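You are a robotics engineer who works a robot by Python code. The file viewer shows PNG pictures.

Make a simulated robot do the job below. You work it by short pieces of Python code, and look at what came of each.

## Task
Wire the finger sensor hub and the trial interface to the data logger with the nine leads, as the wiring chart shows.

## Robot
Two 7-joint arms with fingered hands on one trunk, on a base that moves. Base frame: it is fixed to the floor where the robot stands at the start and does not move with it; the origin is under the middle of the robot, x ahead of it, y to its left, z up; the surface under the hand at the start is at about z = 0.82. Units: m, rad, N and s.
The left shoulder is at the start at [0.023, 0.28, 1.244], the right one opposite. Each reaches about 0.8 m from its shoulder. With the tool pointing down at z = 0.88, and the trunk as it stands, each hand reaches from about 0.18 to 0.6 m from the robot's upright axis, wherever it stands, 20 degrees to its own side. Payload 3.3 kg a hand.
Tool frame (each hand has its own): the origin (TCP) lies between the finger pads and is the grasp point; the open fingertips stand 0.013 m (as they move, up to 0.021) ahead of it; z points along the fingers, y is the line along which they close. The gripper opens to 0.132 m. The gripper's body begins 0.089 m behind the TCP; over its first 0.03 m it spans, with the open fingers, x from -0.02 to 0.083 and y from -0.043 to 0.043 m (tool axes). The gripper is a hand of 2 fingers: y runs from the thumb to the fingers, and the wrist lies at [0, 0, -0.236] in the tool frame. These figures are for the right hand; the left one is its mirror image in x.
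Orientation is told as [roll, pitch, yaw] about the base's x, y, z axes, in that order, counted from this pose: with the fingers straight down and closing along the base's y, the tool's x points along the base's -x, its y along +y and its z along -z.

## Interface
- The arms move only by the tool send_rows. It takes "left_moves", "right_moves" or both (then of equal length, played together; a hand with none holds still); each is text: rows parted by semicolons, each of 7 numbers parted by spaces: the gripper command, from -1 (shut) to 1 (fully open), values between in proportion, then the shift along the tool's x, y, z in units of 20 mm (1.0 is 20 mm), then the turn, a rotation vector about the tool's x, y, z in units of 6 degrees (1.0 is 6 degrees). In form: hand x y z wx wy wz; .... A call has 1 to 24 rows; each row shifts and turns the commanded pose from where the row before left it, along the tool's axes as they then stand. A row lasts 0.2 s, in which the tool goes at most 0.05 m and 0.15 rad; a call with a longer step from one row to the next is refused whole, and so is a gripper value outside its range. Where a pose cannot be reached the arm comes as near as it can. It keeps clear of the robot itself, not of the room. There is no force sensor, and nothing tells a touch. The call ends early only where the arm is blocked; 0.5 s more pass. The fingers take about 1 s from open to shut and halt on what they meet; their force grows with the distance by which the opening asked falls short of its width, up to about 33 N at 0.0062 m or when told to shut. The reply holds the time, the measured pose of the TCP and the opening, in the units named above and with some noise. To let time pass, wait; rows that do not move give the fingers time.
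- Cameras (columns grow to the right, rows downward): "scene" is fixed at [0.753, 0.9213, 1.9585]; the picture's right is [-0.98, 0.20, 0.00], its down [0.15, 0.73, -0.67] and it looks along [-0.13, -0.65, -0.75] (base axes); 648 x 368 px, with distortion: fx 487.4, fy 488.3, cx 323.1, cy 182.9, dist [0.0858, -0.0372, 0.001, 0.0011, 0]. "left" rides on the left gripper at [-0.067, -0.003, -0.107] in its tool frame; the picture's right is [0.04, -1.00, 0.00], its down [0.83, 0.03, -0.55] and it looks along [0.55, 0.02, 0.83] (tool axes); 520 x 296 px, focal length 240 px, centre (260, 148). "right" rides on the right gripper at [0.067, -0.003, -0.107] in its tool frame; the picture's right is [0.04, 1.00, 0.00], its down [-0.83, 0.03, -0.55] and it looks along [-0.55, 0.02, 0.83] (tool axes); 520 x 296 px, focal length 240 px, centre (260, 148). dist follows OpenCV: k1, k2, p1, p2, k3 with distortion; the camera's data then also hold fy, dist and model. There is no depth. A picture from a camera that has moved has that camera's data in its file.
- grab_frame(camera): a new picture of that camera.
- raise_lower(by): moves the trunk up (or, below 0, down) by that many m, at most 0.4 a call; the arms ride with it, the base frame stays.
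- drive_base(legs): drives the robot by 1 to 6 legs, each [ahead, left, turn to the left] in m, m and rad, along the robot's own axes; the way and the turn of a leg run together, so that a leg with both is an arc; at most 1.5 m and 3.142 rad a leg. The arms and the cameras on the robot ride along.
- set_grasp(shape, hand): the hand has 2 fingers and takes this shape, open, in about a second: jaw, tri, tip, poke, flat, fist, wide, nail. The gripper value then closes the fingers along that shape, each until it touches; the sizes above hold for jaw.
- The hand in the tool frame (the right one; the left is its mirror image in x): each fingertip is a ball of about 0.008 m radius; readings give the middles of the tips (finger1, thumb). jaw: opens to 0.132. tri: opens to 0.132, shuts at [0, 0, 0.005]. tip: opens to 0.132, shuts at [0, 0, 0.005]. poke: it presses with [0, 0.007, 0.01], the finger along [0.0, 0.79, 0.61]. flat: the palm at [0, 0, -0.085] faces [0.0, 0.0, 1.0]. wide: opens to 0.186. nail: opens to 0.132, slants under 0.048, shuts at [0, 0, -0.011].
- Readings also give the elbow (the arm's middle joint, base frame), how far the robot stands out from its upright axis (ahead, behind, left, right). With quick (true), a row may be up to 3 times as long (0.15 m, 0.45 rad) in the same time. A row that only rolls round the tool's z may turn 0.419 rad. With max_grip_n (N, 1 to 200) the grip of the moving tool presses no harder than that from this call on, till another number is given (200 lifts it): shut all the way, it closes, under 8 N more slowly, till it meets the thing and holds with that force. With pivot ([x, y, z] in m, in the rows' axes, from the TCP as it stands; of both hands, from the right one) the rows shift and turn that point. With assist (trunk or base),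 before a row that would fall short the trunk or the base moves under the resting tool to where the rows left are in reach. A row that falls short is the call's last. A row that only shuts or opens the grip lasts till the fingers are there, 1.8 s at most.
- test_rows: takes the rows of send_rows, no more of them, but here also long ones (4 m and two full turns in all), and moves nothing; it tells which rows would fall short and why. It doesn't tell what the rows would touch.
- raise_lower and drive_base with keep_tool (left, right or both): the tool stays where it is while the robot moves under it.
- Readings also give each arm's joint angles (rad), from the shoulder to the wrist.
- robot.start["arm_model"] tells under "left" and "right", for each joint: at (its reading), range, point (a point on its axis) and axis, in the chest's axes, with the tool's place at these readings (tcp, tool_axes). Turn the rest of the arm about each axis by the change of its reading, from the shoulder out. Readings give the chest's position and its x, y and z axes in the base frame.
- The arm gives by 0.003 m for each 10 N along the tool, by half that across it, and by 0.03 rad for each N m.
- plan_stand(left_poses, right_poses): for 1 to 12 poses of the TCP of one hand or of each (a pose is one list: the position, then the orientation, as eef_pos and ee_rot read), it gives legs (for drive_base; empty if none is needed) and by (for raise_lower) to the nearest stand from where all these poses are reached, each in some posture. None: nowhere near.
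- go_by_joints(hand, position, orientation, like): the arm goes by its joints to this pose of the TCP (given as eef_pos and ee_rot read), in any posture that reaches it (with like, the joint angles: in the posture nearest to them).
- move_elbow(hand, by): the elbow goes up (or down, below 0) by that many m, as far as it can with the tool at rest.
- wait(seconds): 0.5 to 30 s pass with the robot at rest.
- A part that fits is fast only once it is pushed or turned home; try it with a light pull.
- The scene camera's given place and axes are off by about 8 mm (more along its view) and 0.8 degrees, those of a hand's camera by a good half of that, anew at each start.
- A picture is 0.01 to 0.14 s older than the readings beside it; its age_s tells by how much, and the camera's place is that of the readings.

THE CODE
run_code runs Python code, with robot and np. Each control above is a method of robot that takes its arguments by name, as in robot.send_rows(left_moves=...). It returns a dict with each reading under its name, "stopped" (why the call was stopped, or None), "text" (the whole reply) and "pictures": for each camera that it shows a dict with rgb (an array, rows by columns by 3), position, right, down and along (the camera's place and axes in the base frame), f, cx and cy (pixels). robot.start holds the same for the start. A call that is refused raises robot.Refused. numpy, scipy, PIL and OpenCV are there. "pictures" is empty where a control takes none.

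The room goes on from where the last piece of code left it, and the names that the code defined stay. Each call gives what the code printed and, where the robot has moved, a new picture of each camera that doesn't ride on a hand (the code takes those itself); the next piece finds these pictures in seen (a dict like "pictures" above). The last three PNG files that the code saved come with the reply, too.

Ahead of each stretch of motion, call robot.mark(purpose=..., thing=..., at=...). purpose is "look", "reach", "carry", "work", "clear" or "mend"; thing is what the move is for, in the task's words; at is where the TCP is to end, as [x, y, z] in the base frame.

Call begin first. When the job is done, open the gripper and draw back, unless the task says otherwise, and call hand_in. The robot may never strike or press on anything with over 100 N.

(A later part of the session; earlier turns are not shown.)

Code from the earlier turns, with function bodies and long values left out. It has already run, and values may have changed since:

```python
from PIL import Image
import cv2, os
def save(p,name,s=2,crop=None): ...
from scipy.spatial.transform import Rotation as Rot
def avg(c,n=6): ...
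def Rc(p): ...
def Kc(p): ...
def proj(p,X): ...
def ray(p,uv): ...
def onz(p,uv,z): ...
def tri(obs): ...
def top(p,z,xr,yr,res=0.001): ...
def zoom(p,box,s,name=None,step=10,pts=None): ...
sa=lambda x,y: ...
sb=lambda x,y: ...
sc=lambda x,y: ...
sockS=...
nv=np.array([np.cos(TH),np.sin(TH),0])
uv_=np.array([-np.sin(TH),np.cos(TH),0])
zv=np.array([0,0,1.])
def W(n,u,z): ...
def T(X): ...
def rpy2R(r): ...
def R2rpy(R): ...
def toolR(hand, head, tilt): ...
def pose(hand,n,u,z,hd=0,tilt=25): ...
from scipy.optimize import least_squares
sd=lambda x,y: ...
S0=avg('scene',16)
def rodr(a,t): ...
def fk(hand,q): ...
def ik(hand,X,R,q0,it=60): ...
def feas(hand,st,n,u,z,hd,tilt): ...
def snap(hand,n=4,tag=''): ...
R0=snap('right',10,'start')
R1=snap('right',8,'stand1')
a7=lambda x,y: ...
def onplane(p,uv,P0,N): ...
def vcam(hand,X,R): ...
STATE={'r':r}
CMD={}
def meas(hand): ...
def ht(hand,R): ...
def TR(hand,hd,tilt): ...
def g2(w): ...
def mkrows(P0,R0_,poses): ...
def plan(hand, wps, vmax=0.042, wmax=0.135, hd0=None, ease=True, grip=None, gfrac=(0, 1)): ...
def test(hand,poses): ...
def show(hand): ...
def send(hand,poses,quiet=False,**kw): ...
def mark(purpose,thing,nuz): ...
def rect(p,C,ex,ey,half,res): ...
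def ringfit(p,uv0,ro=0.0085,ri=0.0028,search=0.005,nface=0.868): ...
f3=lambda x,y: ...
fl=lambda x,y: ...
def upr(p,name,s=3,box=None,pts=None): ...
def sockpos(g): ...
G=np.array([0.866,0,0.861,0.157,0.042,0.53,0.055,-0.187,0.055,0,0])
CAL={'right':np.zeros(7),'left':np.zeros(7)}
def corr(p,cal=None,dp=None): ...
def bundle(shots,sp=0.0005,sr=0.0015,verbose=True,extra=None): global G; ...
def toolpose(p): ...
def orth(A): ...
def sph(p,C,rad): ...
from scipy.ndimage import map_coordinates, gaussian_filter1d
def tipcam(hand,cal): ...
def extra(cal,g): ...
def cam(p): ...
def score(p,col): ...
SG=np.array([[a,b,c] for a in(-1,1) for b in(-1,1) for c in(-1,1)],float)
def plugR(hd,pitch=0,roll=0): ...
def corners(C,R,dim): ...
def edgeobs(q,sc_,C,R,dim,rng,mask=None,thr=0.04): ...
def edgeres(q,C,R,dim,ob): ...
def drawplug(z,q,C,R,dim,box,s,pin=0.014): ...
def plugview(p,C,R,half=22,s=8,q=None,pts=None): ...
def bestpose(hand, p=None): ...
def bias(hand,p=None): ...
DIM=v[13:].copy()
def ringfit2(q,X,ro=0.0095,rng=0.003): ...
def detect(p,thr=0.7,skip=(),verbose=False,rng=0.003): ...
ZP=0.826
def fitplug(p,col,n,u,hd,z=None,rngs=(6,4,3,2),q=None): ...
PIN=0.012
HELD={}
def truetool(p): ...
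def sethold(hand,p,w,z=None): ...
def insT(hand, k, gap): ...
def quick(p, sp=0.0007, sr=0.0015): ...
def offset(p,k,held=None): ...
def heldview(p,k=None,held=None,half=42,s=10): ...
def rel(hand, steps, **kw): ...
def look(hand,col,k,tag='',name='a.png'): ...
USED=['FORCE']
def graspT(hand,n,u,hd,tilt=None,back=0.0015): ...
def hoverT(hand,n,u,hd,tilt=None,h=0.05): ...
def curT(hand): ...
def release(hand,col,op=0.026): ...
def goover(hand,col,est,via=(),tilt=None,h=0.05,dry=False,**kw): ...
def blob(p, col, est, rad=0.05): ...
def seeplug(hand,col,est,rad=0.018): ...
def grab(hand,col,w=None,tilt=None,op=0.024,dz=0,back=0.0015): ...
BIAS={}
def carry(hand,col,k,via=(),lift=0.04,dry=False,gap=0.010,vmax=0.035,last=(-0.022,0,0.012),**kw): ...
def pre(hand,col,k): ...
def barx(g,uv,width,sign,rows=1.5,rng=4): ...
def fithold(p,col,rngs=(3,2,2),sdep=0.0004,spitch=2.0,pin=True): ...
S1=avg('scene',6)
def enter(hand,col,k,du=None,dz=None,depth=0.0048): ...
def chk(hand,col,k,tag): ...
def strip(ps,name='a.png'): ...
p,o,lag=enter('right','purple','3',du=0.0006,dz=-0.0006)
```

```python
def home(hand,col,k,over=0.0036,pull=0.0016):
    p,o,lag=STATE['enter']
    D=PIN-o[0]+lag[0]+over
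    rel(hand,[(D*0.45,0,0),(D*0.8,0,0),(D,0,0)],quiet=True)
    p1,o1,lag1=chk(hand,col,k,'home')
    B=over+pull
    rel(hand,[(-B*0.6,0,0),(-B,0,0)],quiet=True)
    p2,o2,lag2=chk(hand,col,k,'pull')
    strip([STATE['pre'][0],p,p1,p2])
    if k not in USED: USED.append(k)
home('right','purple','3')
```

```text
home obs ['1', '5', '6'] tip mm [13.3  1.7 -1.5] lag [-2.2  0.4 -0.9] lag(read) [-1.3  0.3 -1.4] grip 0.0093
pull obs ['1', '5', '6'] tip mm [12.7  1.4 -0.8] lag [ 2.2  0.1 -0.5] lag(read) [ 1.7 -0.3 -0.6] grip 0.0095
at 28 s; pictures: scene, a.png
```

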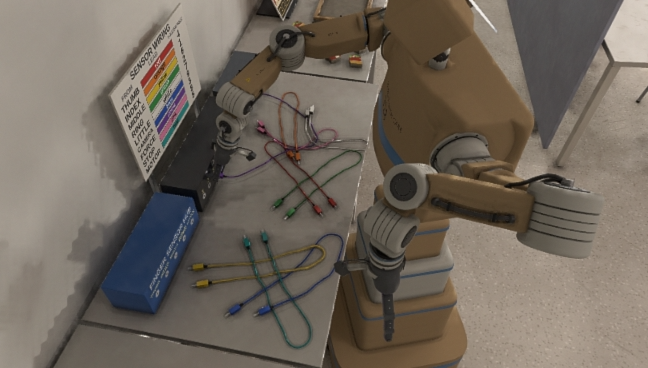

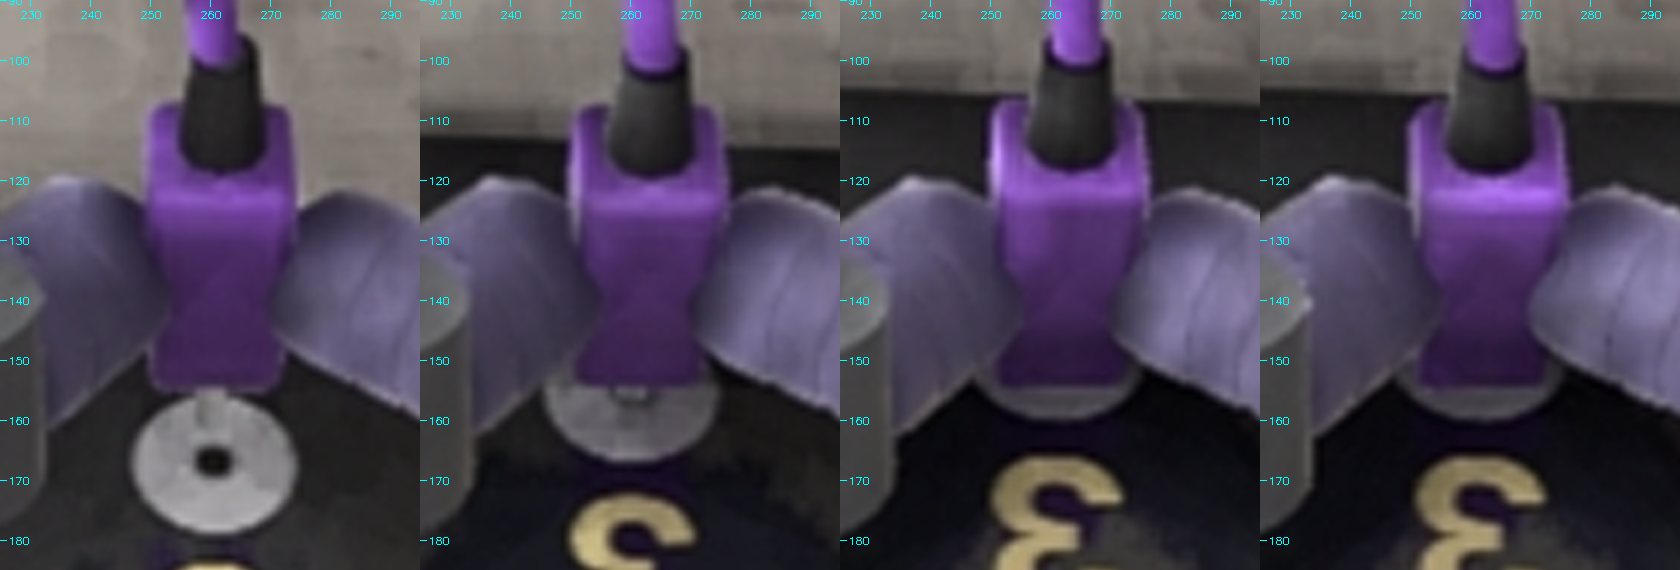

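```python
# plugs as they lay at the start, measured by the hand camera, to calibrate the fixed camera
init={'purple':[(.8086,-.179,9),(.7956,-.1196,10.7)],'pink':[(.7894,-.0757,26),(.7685,-.028,25)]}
guess={'green':[(R1,f3(982,182),60),(R1,f3(1066,127),60)],'teal':[(R1,f3(1150,275),-62),(R1,f3(1137,349),-60)],'blue':[(R1,f3(1385,413),47),(R1,f3(1467,321),37)],
 'red':[(R0,(362,140),130),(R0,(364.5,158),132)],'orange':[(R0,(216,128),112),(R0,(223,148),114)],'white':[(R0,(93,93),-52)]}
for c,l in guess.items():
    init[c]=[]
    for p,uv,hd in l:
        t=T(onz(cam(p),uv,ZP)[0]); w,n_,e=fitplug(p,c,t[0],t[1],hd,rngs=(3,2,2)); init[c].append(tuple(w)); print(c,w,round(e,2))
sp_={'purple':[sa(967,470),sa(960,555)],'pink':[sa(948,622),sa(963,698)],'green':[(250+255/9,65+1237/9),(250+365/9,65+1322/9)],'teal':[sc(1392,450),sc(1248,495)],'blue':[sc(1158,1028),sc(1390,1038)],
 'red':[(250+738/9,65+1232/9),(250+603/9,65+1293/9)],'orange':[(250+617/9,65+583/9),(250+490/9,65+630/9)],'white':[(250+675/9,65+192/9)]}
S=sockpos(G); Xs=[S[k] for k in sockS]+[W(a[0],a[1],ZP) for c in sp_ for a in init[c]]; Us=[sockS[k] for k in sockS]+[u for c in sp_ for u in sp_[c]]
S0['hand']='scene'
s=least_squares(lambda c:np.r_[((proj(corr(S0,np.r_[c,0]),np.array(Xs))-np.array(Us))/0.3).ravel(),c/np.r_[[.01]*3,[.015]*3]],np.zeros(6),x_scale=.001,loss='soft_l1')
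CAL['scene']=np.r_[s.x,0]; print(s.x,np.sqrt(np.mean((s.fun[:-6]*0.3)**2)))
def scene(n=6):
    p=avg('scene',n); p['hand']='scene'; return corr(p)
def topview(q,nr=(0.40,0.90),ur=(-0.38,0.70),res=0.0007,name='a.png',z=0.824,gain=1.3):
    C=W((nr[0]+nr[1])/2,(ur[0]+ur[1])/2,z); im=rect(q,C,-uv_,-nv,((ur[1]-ur[0])/2,(nr[1]-nr[0])/2),res); im=np.clip(im*gain,0,255).astype(np.uint8)
    for u in np.arange(np.ceil(ur[0]/.05)*.05,ur[1],.05):
        x=int((ur[1]-u)/res); cv2.line(im,(x,0),(x,8),(0,255,255),1); cv2.putText(im,'%.2f'%u,(x-14,20),0,0.4,(0,255,255),1)
    for n in np.arange(np.ceil(nr[0]/.05)*.05,nr[1],.05):
        y=int((nr[1]-n)/res); cv2.line(im,(0,y),(8,y),(0,255,255),1); cv2.putText(im,'%.2f'%n,(10,y+4),0,0.4,(0,255,255),1)
    if name: Image.fromarray(im).save(name)
    return im
topview(scene(10)); topview(corr(S0),name='b.png')
```

```text
green [ 0.6574  0.2808 65.5451] 0.18
green [ 0.6113  0.3077 65.0026] 0.12
teal [  0.661    0.4101 -61.5966] 0.36
teal [  0.7044   0.4372 -56.8888] 0.26
blue [ 0.6722  0.6306 53.7264] 0.3
blue [ 0.5992  0.6194 40.2714] 0.42
red [  0.5011   0.2452 134.413 ] 0.32
red [  0.5377   0.281  139.4883] 0.24
orange [  0.6045  -0.0498 121.2381] 0.12
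orange [  0.6463  -0.0179 123.4784] 0.18
white [  0.631   -0.2881 -50.6848] 0.29
[ 0.0072  0.004  -0.0046  0.0134  0.0091  0.0081] 0.2579900968506591
at 28 s; pictures: a.png, b.png
```

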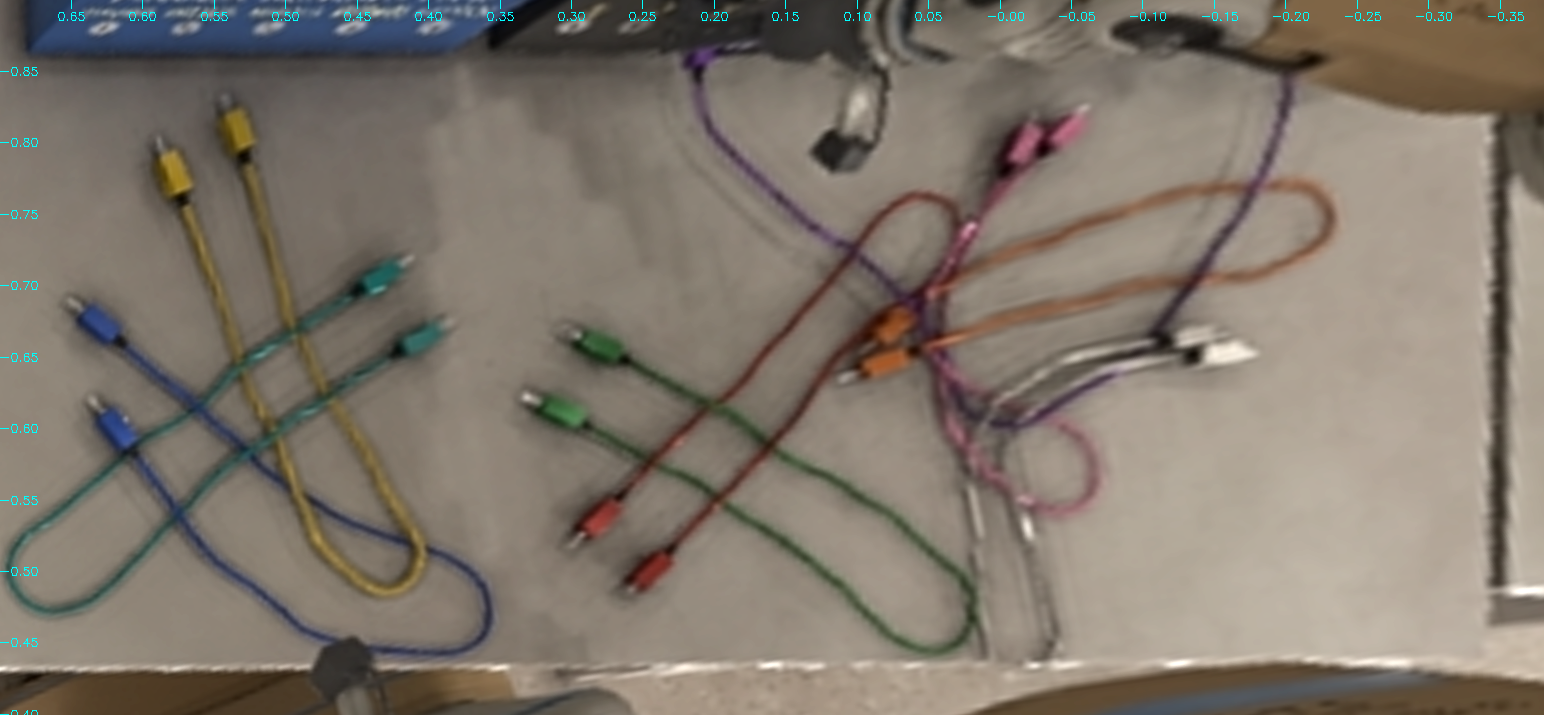

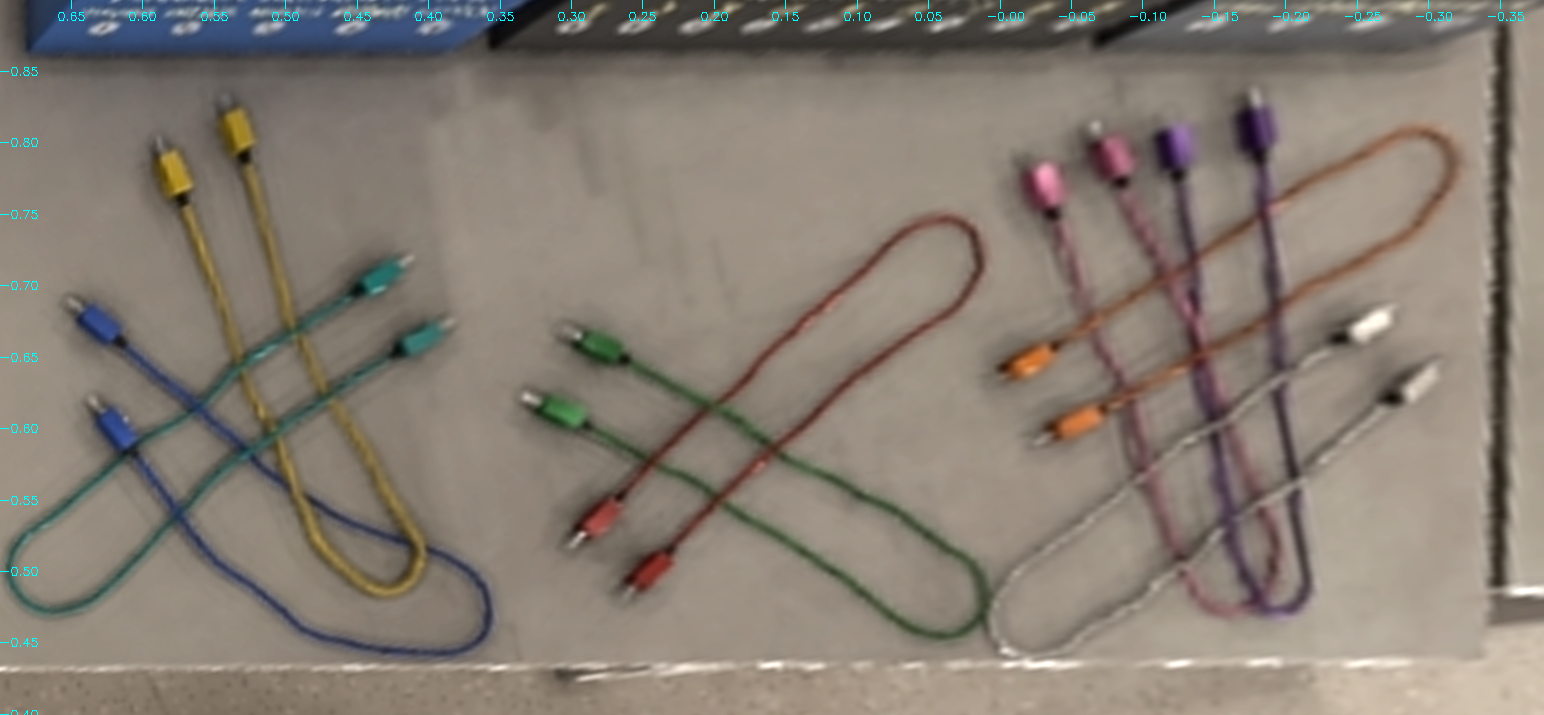

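```python
c=curT('right'); up=c+[-0.008,0,0.028,0,0]
for wp in [(0.62,0.02,0.97,-10,-8),(0.64,0.02,0.96,-15,-10),(0.63,0.03,0.95,-15,-5)]:
    ps=plan('right',[up,wp]); cc=vcam('right',W(*wp[:3]),TR('right',*wp[3:]))
    print(wp,len(ps),test('right',ps),feas('right',(0.27,0.2,22.4,0),*wp)[0]); print(proj(cc,[W(.54,-.04,.82),W(.6,0,.82),W(.68,.06,.82),W(.66,-.15,.82),W(.8,-.03,.82)]).round().tolist())
```

```text
(0.62, 0.02, 0.97, -10, -8) 10 every row is in reach
right fingertips at the last pose, as now bent (base frame): [[0.585, -0.207, 0.966], [0.573, -0.226, 0.967]] 0.1531594007482906
[[186.0, 11.0], [238.0, 69.0], [300.0, 132.0], [124.0, 139.0], [242.0, 218.0]]
(0.64, 0.02, 0.96, -15, -10) 10 every row is in reach
right fingertips at the last pose, as now bent (base frame): [[0.604, -0.215, 0.956], [0.591, -0.233, 0.957]] 0.2735743874969325
[[171.0, -0.0], [231.0, 57.0], [303.0, 119.0], [119.0, 143.0], [250.0, 218.0]]
(0.63, 0.03, 0.95, -15, -5) 10 every row is in reach
right fingertips at the last pose, as now bent (base frame): [[0.599, -0.202, 0.946], [0.586, -0.22, 0.947]] 0.17105249634000863
[[157.0, -2.0], [222.0, 59.0], [297.0, 122.0], [111.0, 144.0], [245.0, 216.0]]
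at 28 s; pictures: scene
```

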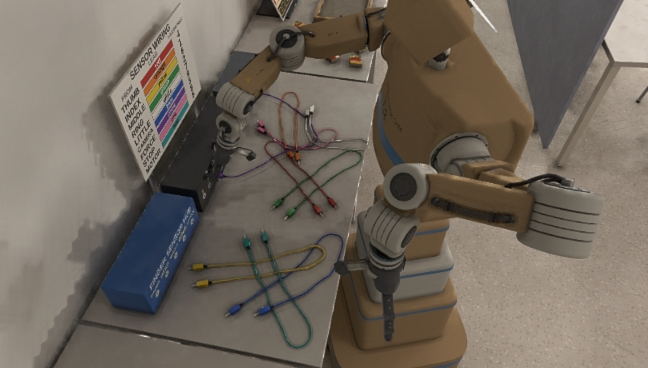

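```python
wp=(0.615,0.05,0.965,-42,-6)
cc=vcam('right',W(*wp[:3]),TR('right',*wp[3:])); print(proj(cc,[W(.54,-.04,.82),W(.6,0,.82),W(.68,.06,.82),W(.66,-.15,.82),W(.8,-.03,.82),W(.72,.1,.82)]).round().tolist())
ps=plan('right',[up,wp],grip=0.132,gfrac=(0.3,1)); t=test('right',ps); print(t)
assert t.startswith('every')
up=release('right','purple')
ps=plan('right',[up,wp],grip=0.132,gfrac=(0.3,1))
mark('look','pink, orange and white leads',wp); send('right',ps)
K1=snap('right',8,'knot'); detect(K1,skip=USED); quick(K1); print(list(K1['obs']))
Image.fromarray(cv2.resize(np.clip(K1['rgb'][::-1,::-1]*1.2,0,255).astype(np.uint8),None,fx=3.5,fy=3.5,interpolation=cv2.INTER_CUBIC)).save('a.png')
topview(cam(K1),(0.5,0.86),(-0.25,0.2),0.0003,'b.png')
```

```text
[[149.0, 82.0], [216.0, 101.0], [303.0, 120.0], [169.0, 202.0], [300.0, 219.0], [351.0, 124.0]]
every row is in reach
right fingertips at the last pose, as now bent (base frame): [[0.596, -0.183, 0.961], [0.577, -0.192, 0.962]]
right t 31.4 pos [0.6135 0.0489 0.9651] hd,tilt [-42.   -6.2] meas-cmd mm [-1.5 -1.1  0.1] deg [ 0.2  0.1 -0. ] grip 0.1296 q [ 2.04  0.87 -2.02  2.41 -1.2   0.17  2.62] stopped None
[]
at 31 s; pictures: scene, a.png, b.png
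```

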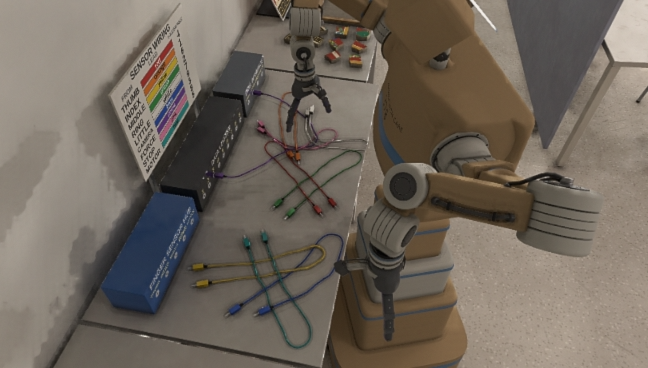

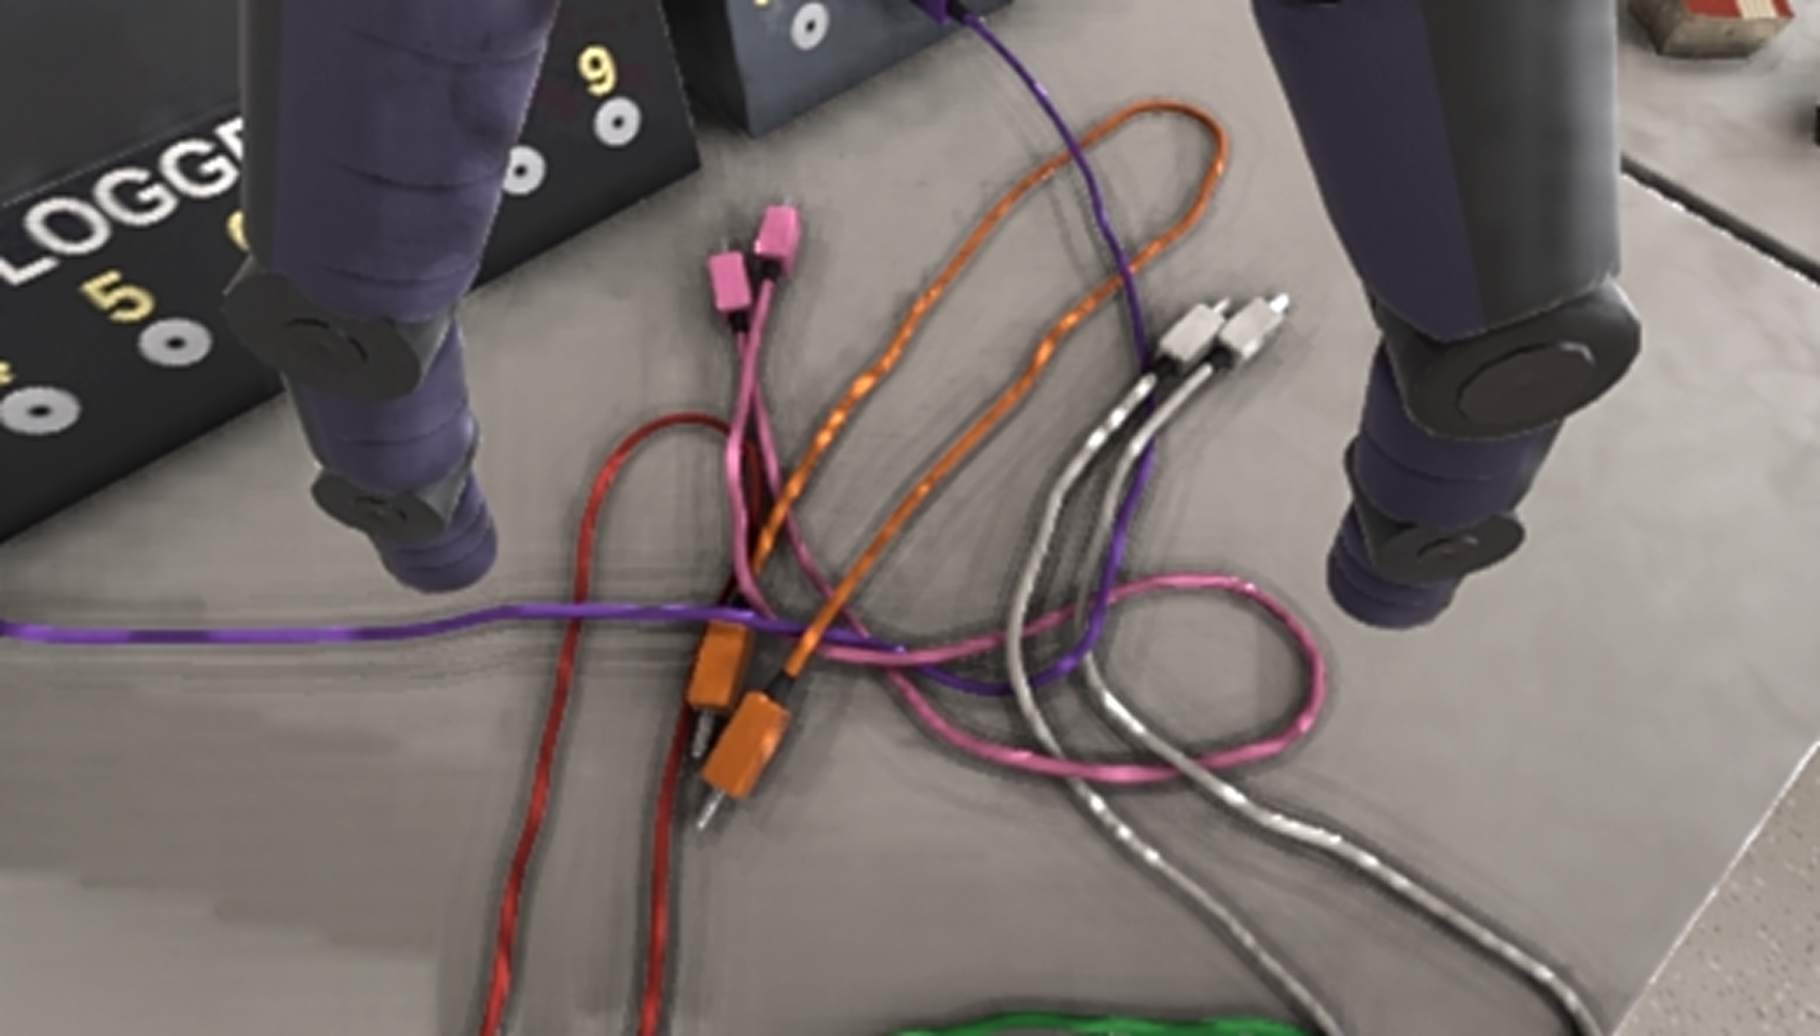

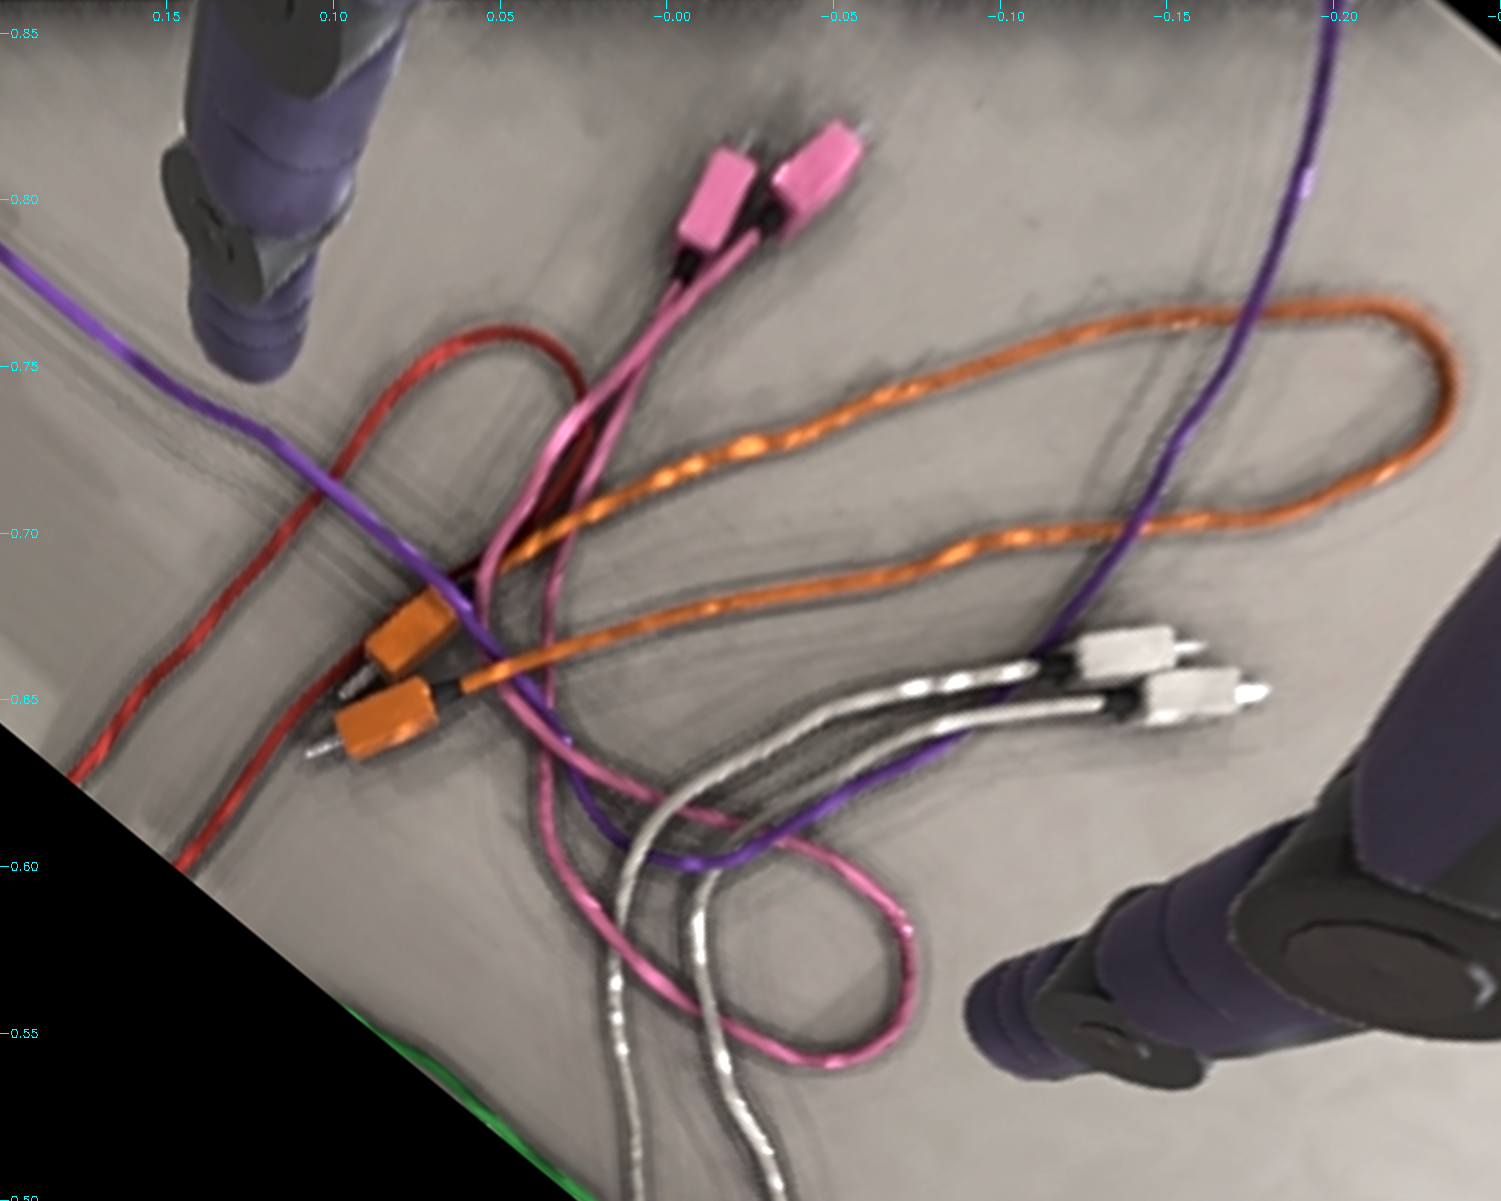

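```python
EST={}
for nm,c,e in [('pnk2','pink',(0.806,-0.043,-48)),('pnk1','pink',(0.797,-0.013,-27)),('whtA','white',(0.664,-0.135,-84)),('whtB','white',(0.651,-0.155,-84)),('orgA','orange',(0.671,0.078,130)),('orgB','orange',(0.645,0.085,113))]:
    w,n_,r_=fitplug(K1,c,*e,rngs=(3,2,2)); EST[nm]=w; print(nm,w,round(r_,2))
Image.fromarray(np.hstack([plugview(K1,W(*EST[k][:2],ZP),plugR(EST[k][2]),20,7) for k in EST])).save('b.png')
w=goover('right','pink',EST['pnk2'],via=[(0.74,0.02,0.925,-46,10)])
```

```text
pnk2 [  0.804   -0.0418 -47.2831] 0.51
pnk1 [  0.7961  -0.0122 -30.2943] 0.55
whtA [  0.6626  -0.1317 -78.4751] 0.46
whtB [  0.651   -0.1556 -79.1341] 0.57
orgA [  0.6706   0.0764 128.9203] 0.35
orgB [  0.6449   0.085  113.0414] 0.45
right t 33.9 pos [ 0.7929 -0.0304  0.8863] hd,tilt [-47.4  17.9] meas-cmd mm [-0.8 -0.5  1.1] deg [-0.   0.2 -0.1] grip 0.0271 q [ 1.82  0.71 -2.24  1.76 -1.22 -0.17  2.23] stopped None
plug [  0.8059  -0.0402 -44.1488] n 61 rms 0.53 moved [1.9 1.6 3.1] obs ['8', 'CAMERA', 'STOP', 'MOTOR']
at 34 s; pictures: scene, b.png, a.png
```

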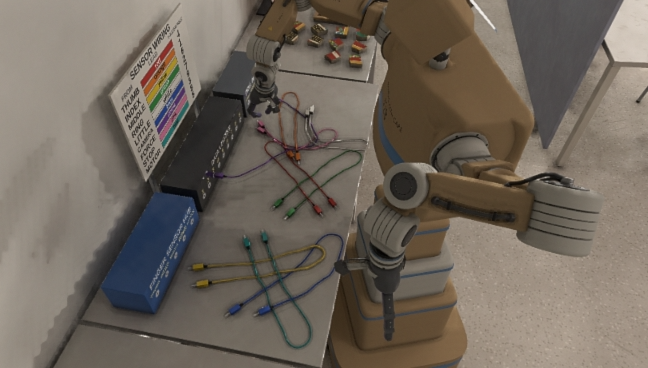

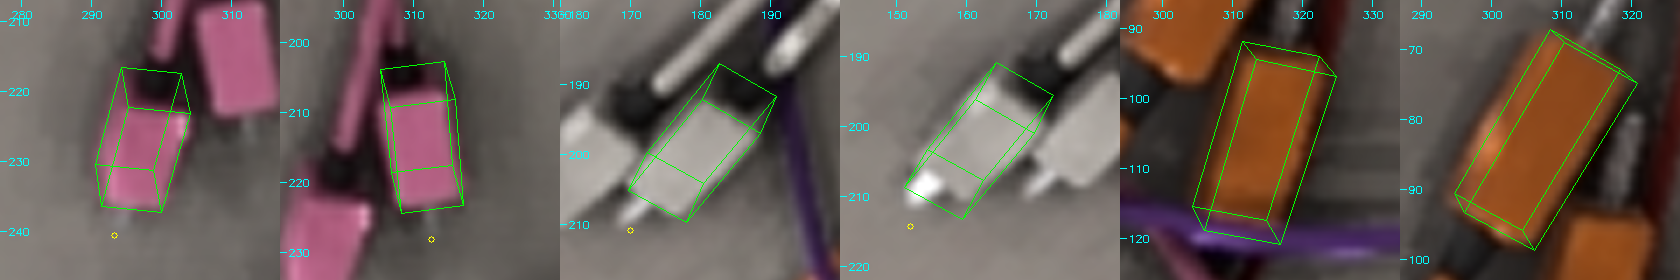

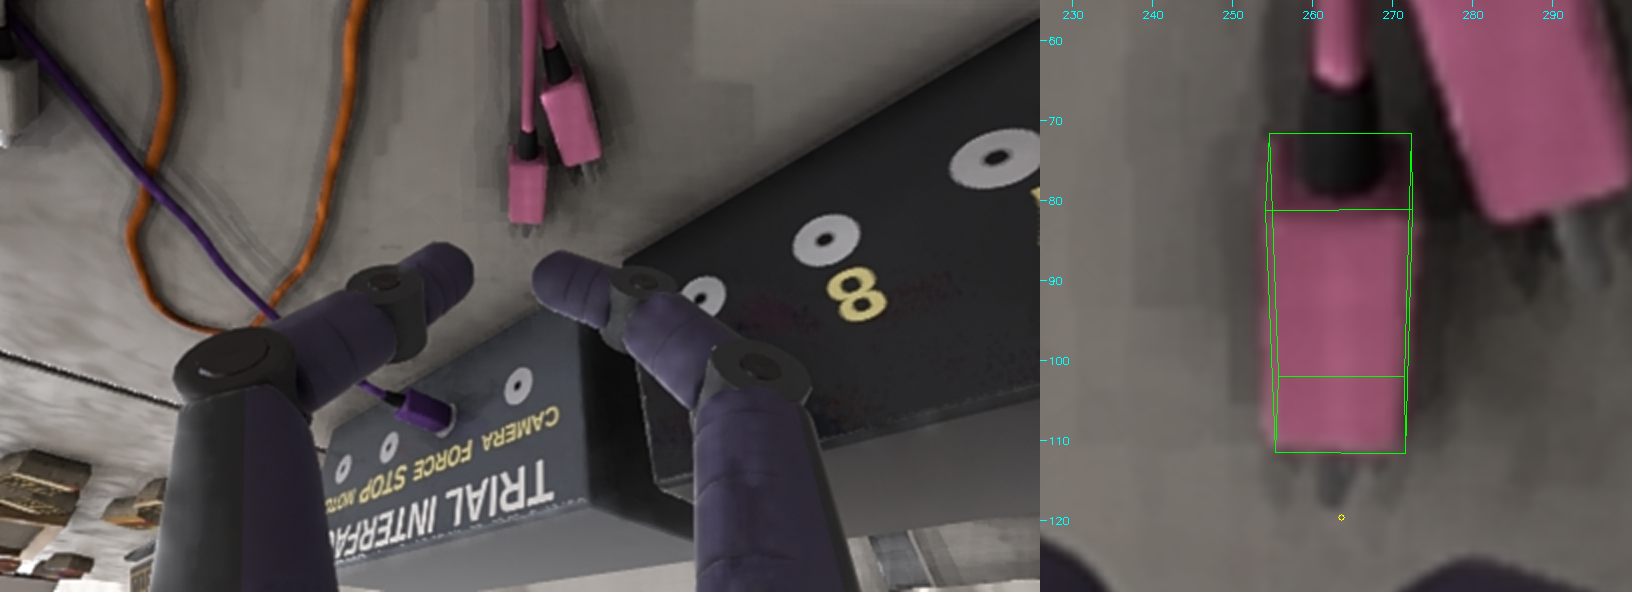

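```python
def fitplug6(p,col,w,z=None,rngs=(3,2,2),q=None,free=(8,15,0.0005)):
    q=q or cam(p); sc_=score(p,col); v=np.r_[w[:3],0,0,0.]; z=ZP if z is None else z
    P_=lambda v:(W(v[0],v[1],z+v[5]+0.013*abs(np.sin(np.radians(v[3])))+0.006*(abs(np.sin(np.radians(v[4])))+np.cos(np.radians(v[4]))-1)),plugR(v[2],v[3],v[4]))
    for rng in rngs:
        ob=edgeobs(q,sc_,*P_(v),DIM,rng); v0=v.copy()
        s=least_squares(lambda v:np.r_[edgeres(q,*P_(v),DIM,ob)/0.5,(v-v0)[:3]/[.01,.01,20],v[3:]/free],v,loss='soft_l1',x_scale=[.001,.001,1,1,1,.001]); v=s.x
    return v,P_(v),np.sqrt(np.mean(s.fun**2))*0.5
p,w=STATE['over']; print(fitplug6(p,'pink',w)[::2]); print(fitplug(p,'pink',.797,-.012,-30))
w2=w.copy(); w2[2]=-46.2; w2[:2]+=0.0012*np.array([np.sin(np.radians(w2[2])),-np.cos(np.radians(w2[2]))])
grab('right','pink',w2,op=0.020,back=0.0)
```

```text
(array([  0.8019,  -0.0366, -44.8414,  17.5375,  -6.6859,   0.    ]), np.float64(0.3091756719992869))
(array([  0.7973,  -0.012 , -23.9687]), 73, np.float64(0.6387643631251063))
bias [ 0.6 -0.4  0.2]
right t 36.0 pos [ 0.8038 -0.0358  0.8418] hd,tilt [-46.3  18.3] meas-cmd mm [0.2 3.3 6.8] deg [ 0.1 -0.5 -0. ] grip 0.0098 q [ 1.65  0.74 -2.16  1.64 -1.18 -0.27  2.11] stopped None
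held [  0.8052  -0.039  -41.5975] rms 0.39 Ct [ 3.4 -1.7 15.4] tool z 0.8417 yaw in hand 4.6 obs ['8', 'CAMERA', 'STOP'] [[-0.0004, 0.0023, 0.0003], [0.0005, -0.0153, 0.0048]]
at 36 s; pictures: scene, a.png
```

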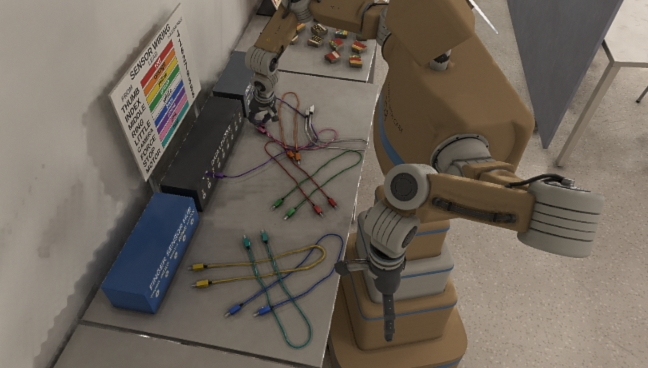

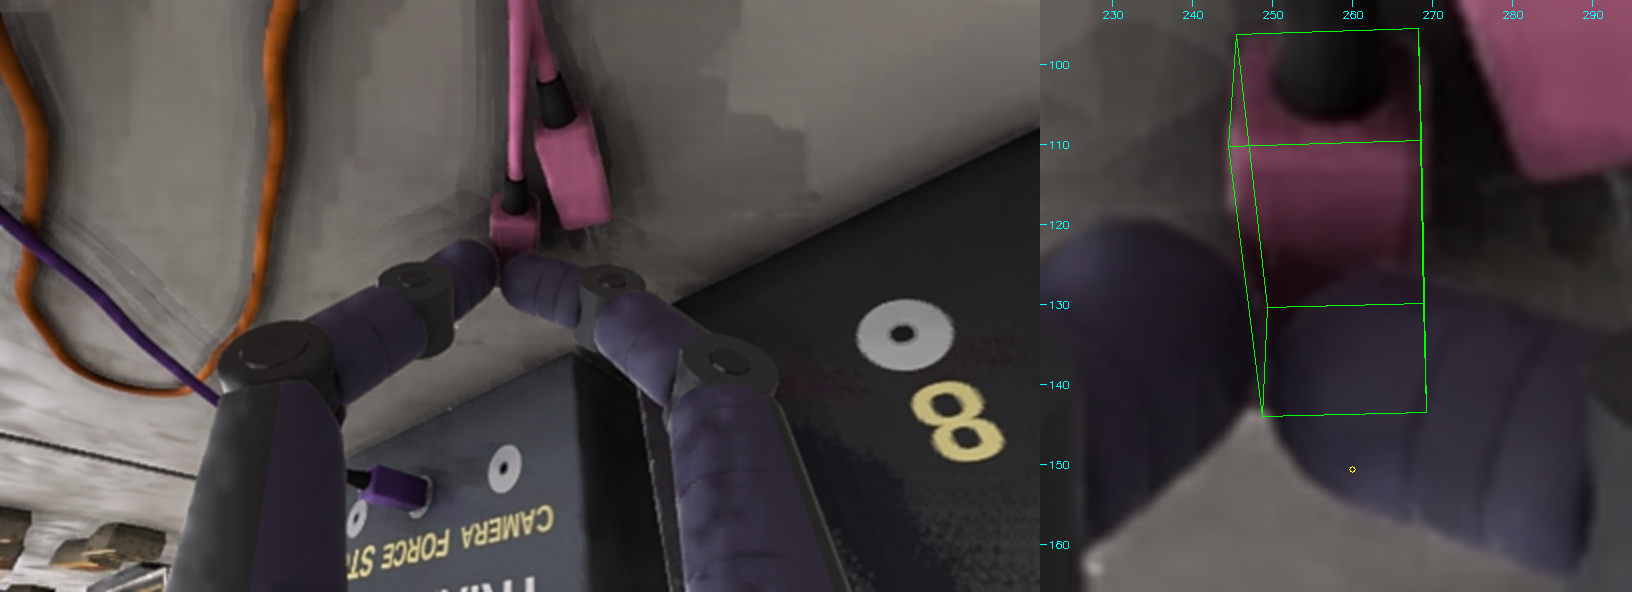

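```python
X,R=CMD['right']
mark('mend','pink lead',T(X)+[0,0,0.022])
r=send('right',[(X+zv*0.010,R,0.006),(X+zv*0.022,R,0.026),(X+zv*0.022,R,0.026)]); print(r['right_fingertips'])
w=seeplug('right','pink',np.array([0.8055,-0.0395,-45]),rad=0.006)
p,w=STATE['over']; print(fitplug6(p,'pink',w)[::2]); print(fitplug(p,'pink',.797,-.012,-27))
zoom(p,(200,50,340,160),9,'b.png')
```

```text
right t 37.1 pos [ 0.8038 -0.0385  0.8589] hd,tilt [-46.4  18. ] meas-cmd mm [0.2 0.6 1.9] deg [ 0.   0.  -0.1] grip 0.0245 q [ 1.69  0.76 -2.14  1.68 -1.22 -0.25  2.12] stopped None
[[0.0003, 0.0206, 0.0045], [0.0002, -0.0211, 0.0058]]
plug [  0.8058  -0.0399 -44.924 ] n 69 rms 0.37 moved [ 0.3 -0.4  0.1] obs ['8', 'CAMERA', 'STOP']
(array([  0.8049,  -0.0392, -46.9194, -13.6124,  -5.739 ,  -0.    ]), np.float64(0.26146197590533365))
(array([  0.7977,  -0.0111, -23.3293]), 82, np.float64(0.5339935928354753))
at 37 s; pictures: scene, a.png, b.png
```

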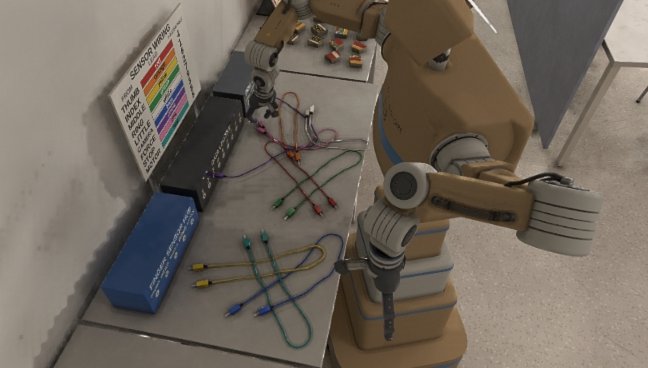

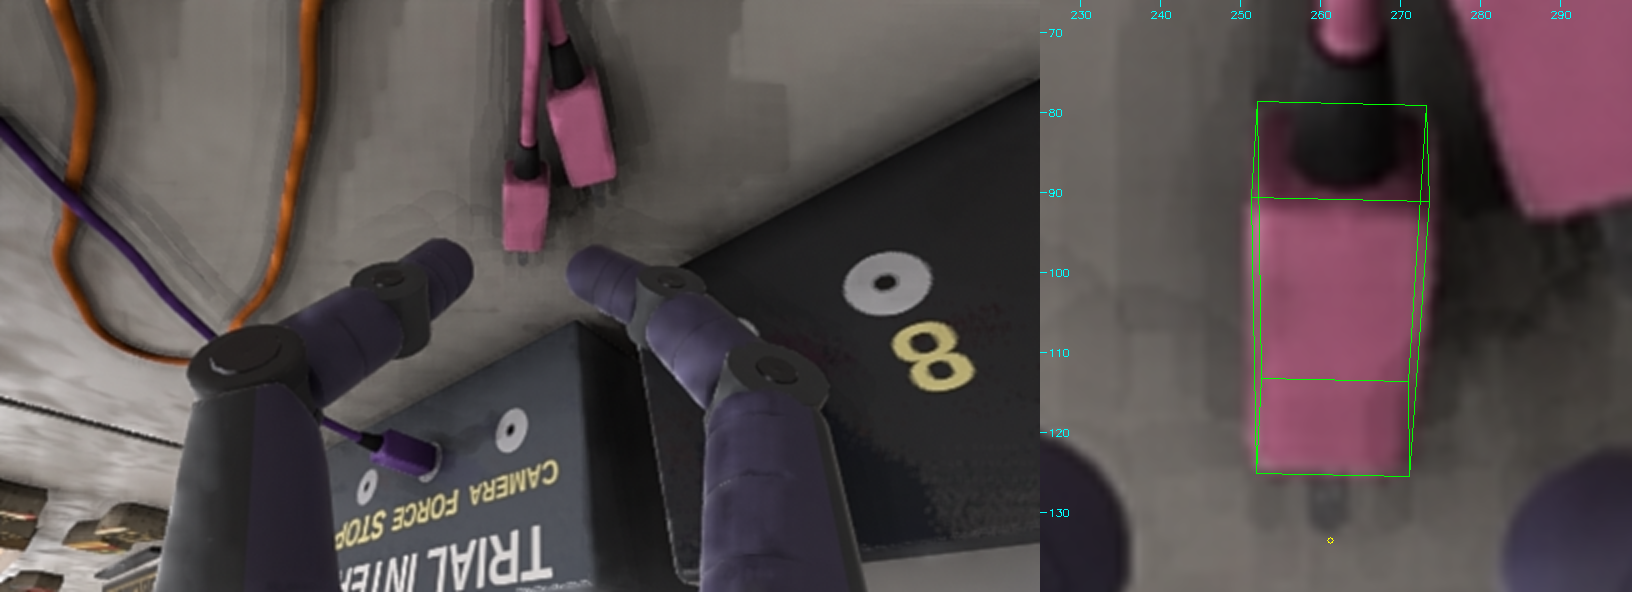

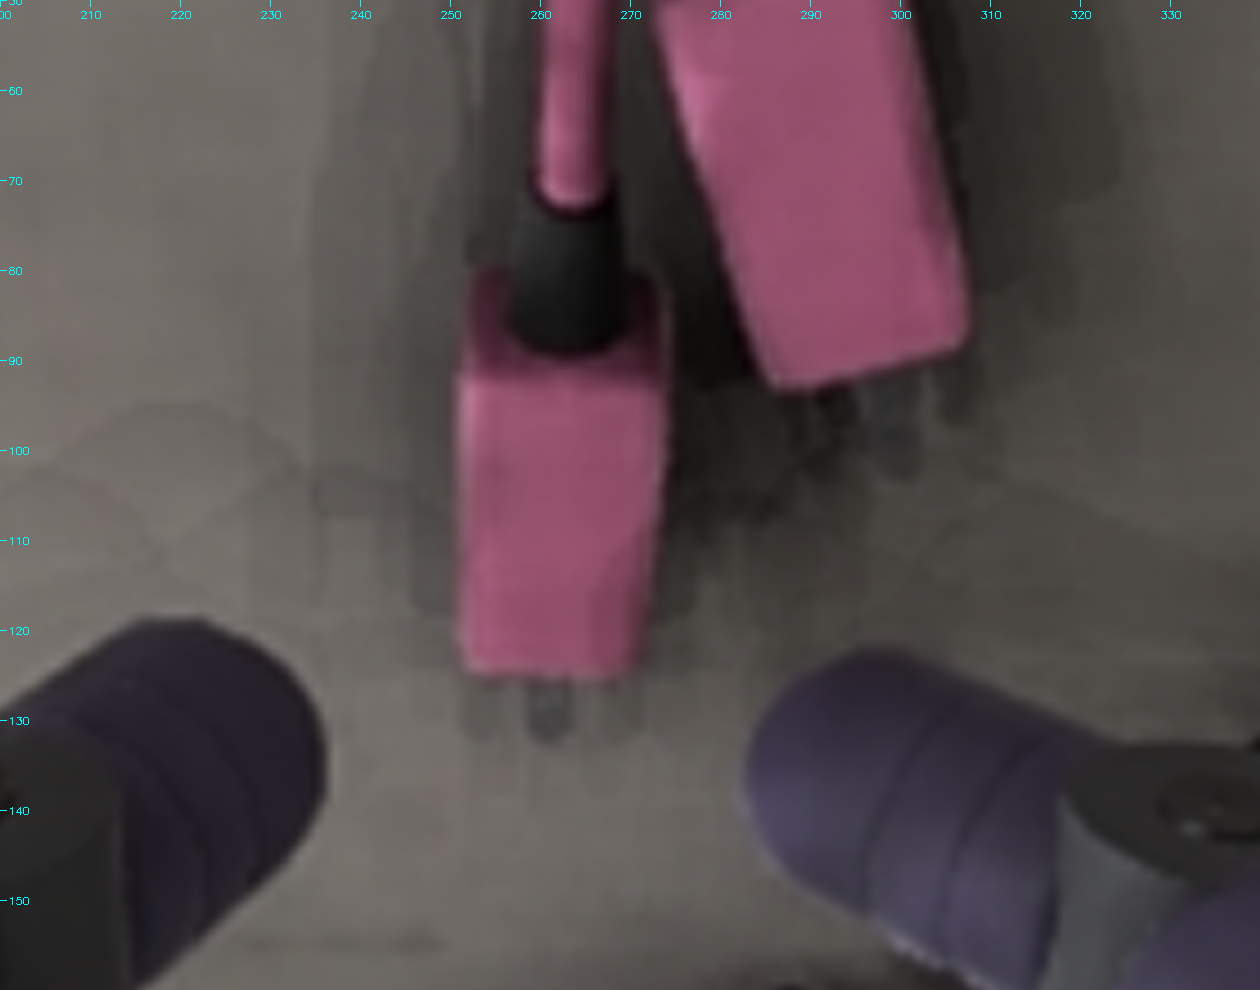

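```python
def grab(hand,col,w=None,tilt=None,op=0.026,dz=0,back=0.0015,via=None,op2=None,purpose='reach',close=True):
    # via: (along,left,up) points before the grasp, in the plug's axes
    p,w0=STATE['over']; w=w0 if w is None else w
    Xt,Rt=truetool(p); Xm,Rm=meas(hand); b=T(Xt-CMD[hand][0])
    if len(p.get('obs',{}))<2: b[2]=T((Xt+Xm)/2-CMD[hand][0])[2]
    g=graspT(hand,*w,tilt,back); g[:3]-=b; g[2]+=dz; g[3]-=(ht(hand,Rt)[0]-ht(hand,CMD[hand][1])[0]+180)%360-180; print('bias',(b*1e3).round(1))
    c=curT(hand); g[3]+=360*round((c[3]-g[3])/360); cs,sn=np.cos(np.radians(g[3])),np.sin(np.radians(g[3]))
    off=lambda a,l,u:g+[a*cs-l*sn,a*sn+l*cs,u,0,0]
    if via is None: ps=plan(hand,[off(-0.003,0,0.02),g],grip=op,gfrac=(0,0.4),vmax=0.025)
    else:
        ps=plan(hand,[off(*v) for v in via],grip=op,gfrac=(0,0.4),vmax=0.018)
        l=np.array(via[-1]); n_=max(2,int(np.ceil(np.linalg.norm(l)/0.007)))
        ps.append(ps[-1])
        for i in range(1,n_+1): ps.append((W(*off(*(l*(1-i/n_)))[:3]),ps[-1][1],op+((op2 or op)-op)*i/n_))
    mark(purpose,col+' lead',g); r=send(hand,ps,quiet=True); BIAS[hand]=b; STATE['g']=(w,b)
    dzm=T(meas(hand)[0]-CMD[hand][0])[2]-b[2]; print('down: high by mm',round(dzm*1e3,1),r[hand+'_fingertips'])
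    if not close or dzm>0.0028 or min(t[2] for t in r[hand+'_fingertips'])<0.003:
        p=snap(hand,5,'down'); upr(p,'a.png',4,(130,40,390,230)); print('NOT CLOSED'); return False
    return shut(hand,col)
def shut(hand,col):
    w,b=STATE['g']; X,R=CMD[hand]; r=send(hand,[(X,R,0.0)])
    p=snap(hand,5,'held '+col); detect(p,skip=USED); quick(p)
    if len(p['obs'])<2:
        Xc,_=toolpose(p); p['dp']=np.r_[(meas(hand)[0]-Xc)/2,0,0,0]
    X,R=truetool(p); w0=T(X+R@np.array([0.0006,0,0.009]))
    w2,n_,rms=fitplug(p,col,w0[0],w0[1],ht(hand,R)[0],rngs=(6,4,3,2)); sethold(hand,p,w2)
    Ct,Rp=HELD[hand]; print('held',w2,'rms',round(rms,2),'Ct',(Ct*1e3).round(1),'tool z',X[2].round(4),'yaw in hand',np.degrees(np.arcsin(Rp[1,0])).round(1),'obs',list(p['obs']),r[hand+'_fingertips'])
    Image.fromarray(np.hstack([cv2.resize(p['rgb'],None,fx=2,fy=2,interpolation=cv2.INTER_CUBIC),heldview(p,None,None,37,8)])).save('a.png')
    STATE['held']=p; return True
w2=np.array([0.8058,-0.0399,-45.8])
grab('right','pink',w2,op=0.026,back=0.0005,via=[(0.011,0,0.012),(0.012,0,0.001)],op2=0.022,purpose='mend')
```

```text
bias [0.6 0.  0.6]
down: high by mm 0.6 [[0.0003, 0.0181, 0.0053], [-0.0005, -0.0186, 0.0036]]
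right t 40.2 pos [ 0.8021 -0.0372  0.8355] hd,tilt [-45.7  17.9] meas-cmd mm [-1.9  0.8  0.9] deg [0.1 0.  0.1] grip 0.0102 q [ 1.63  0.74 -2.15  1.63 -1.18 -0.28  2.09] stopped None
held [  0.806   -0.0392 -43.9942] rms 0.57 Ct [0.1 0.7 9.2] tool z 0.8348 yaw in hand 1.8 obs ['8', 'CAMERA'] [[-0.0006, 0.0125, 0.0041], [-0.0001, -0.0107, 0.0029]]
at 40 s; pictures: scene, a.png
```

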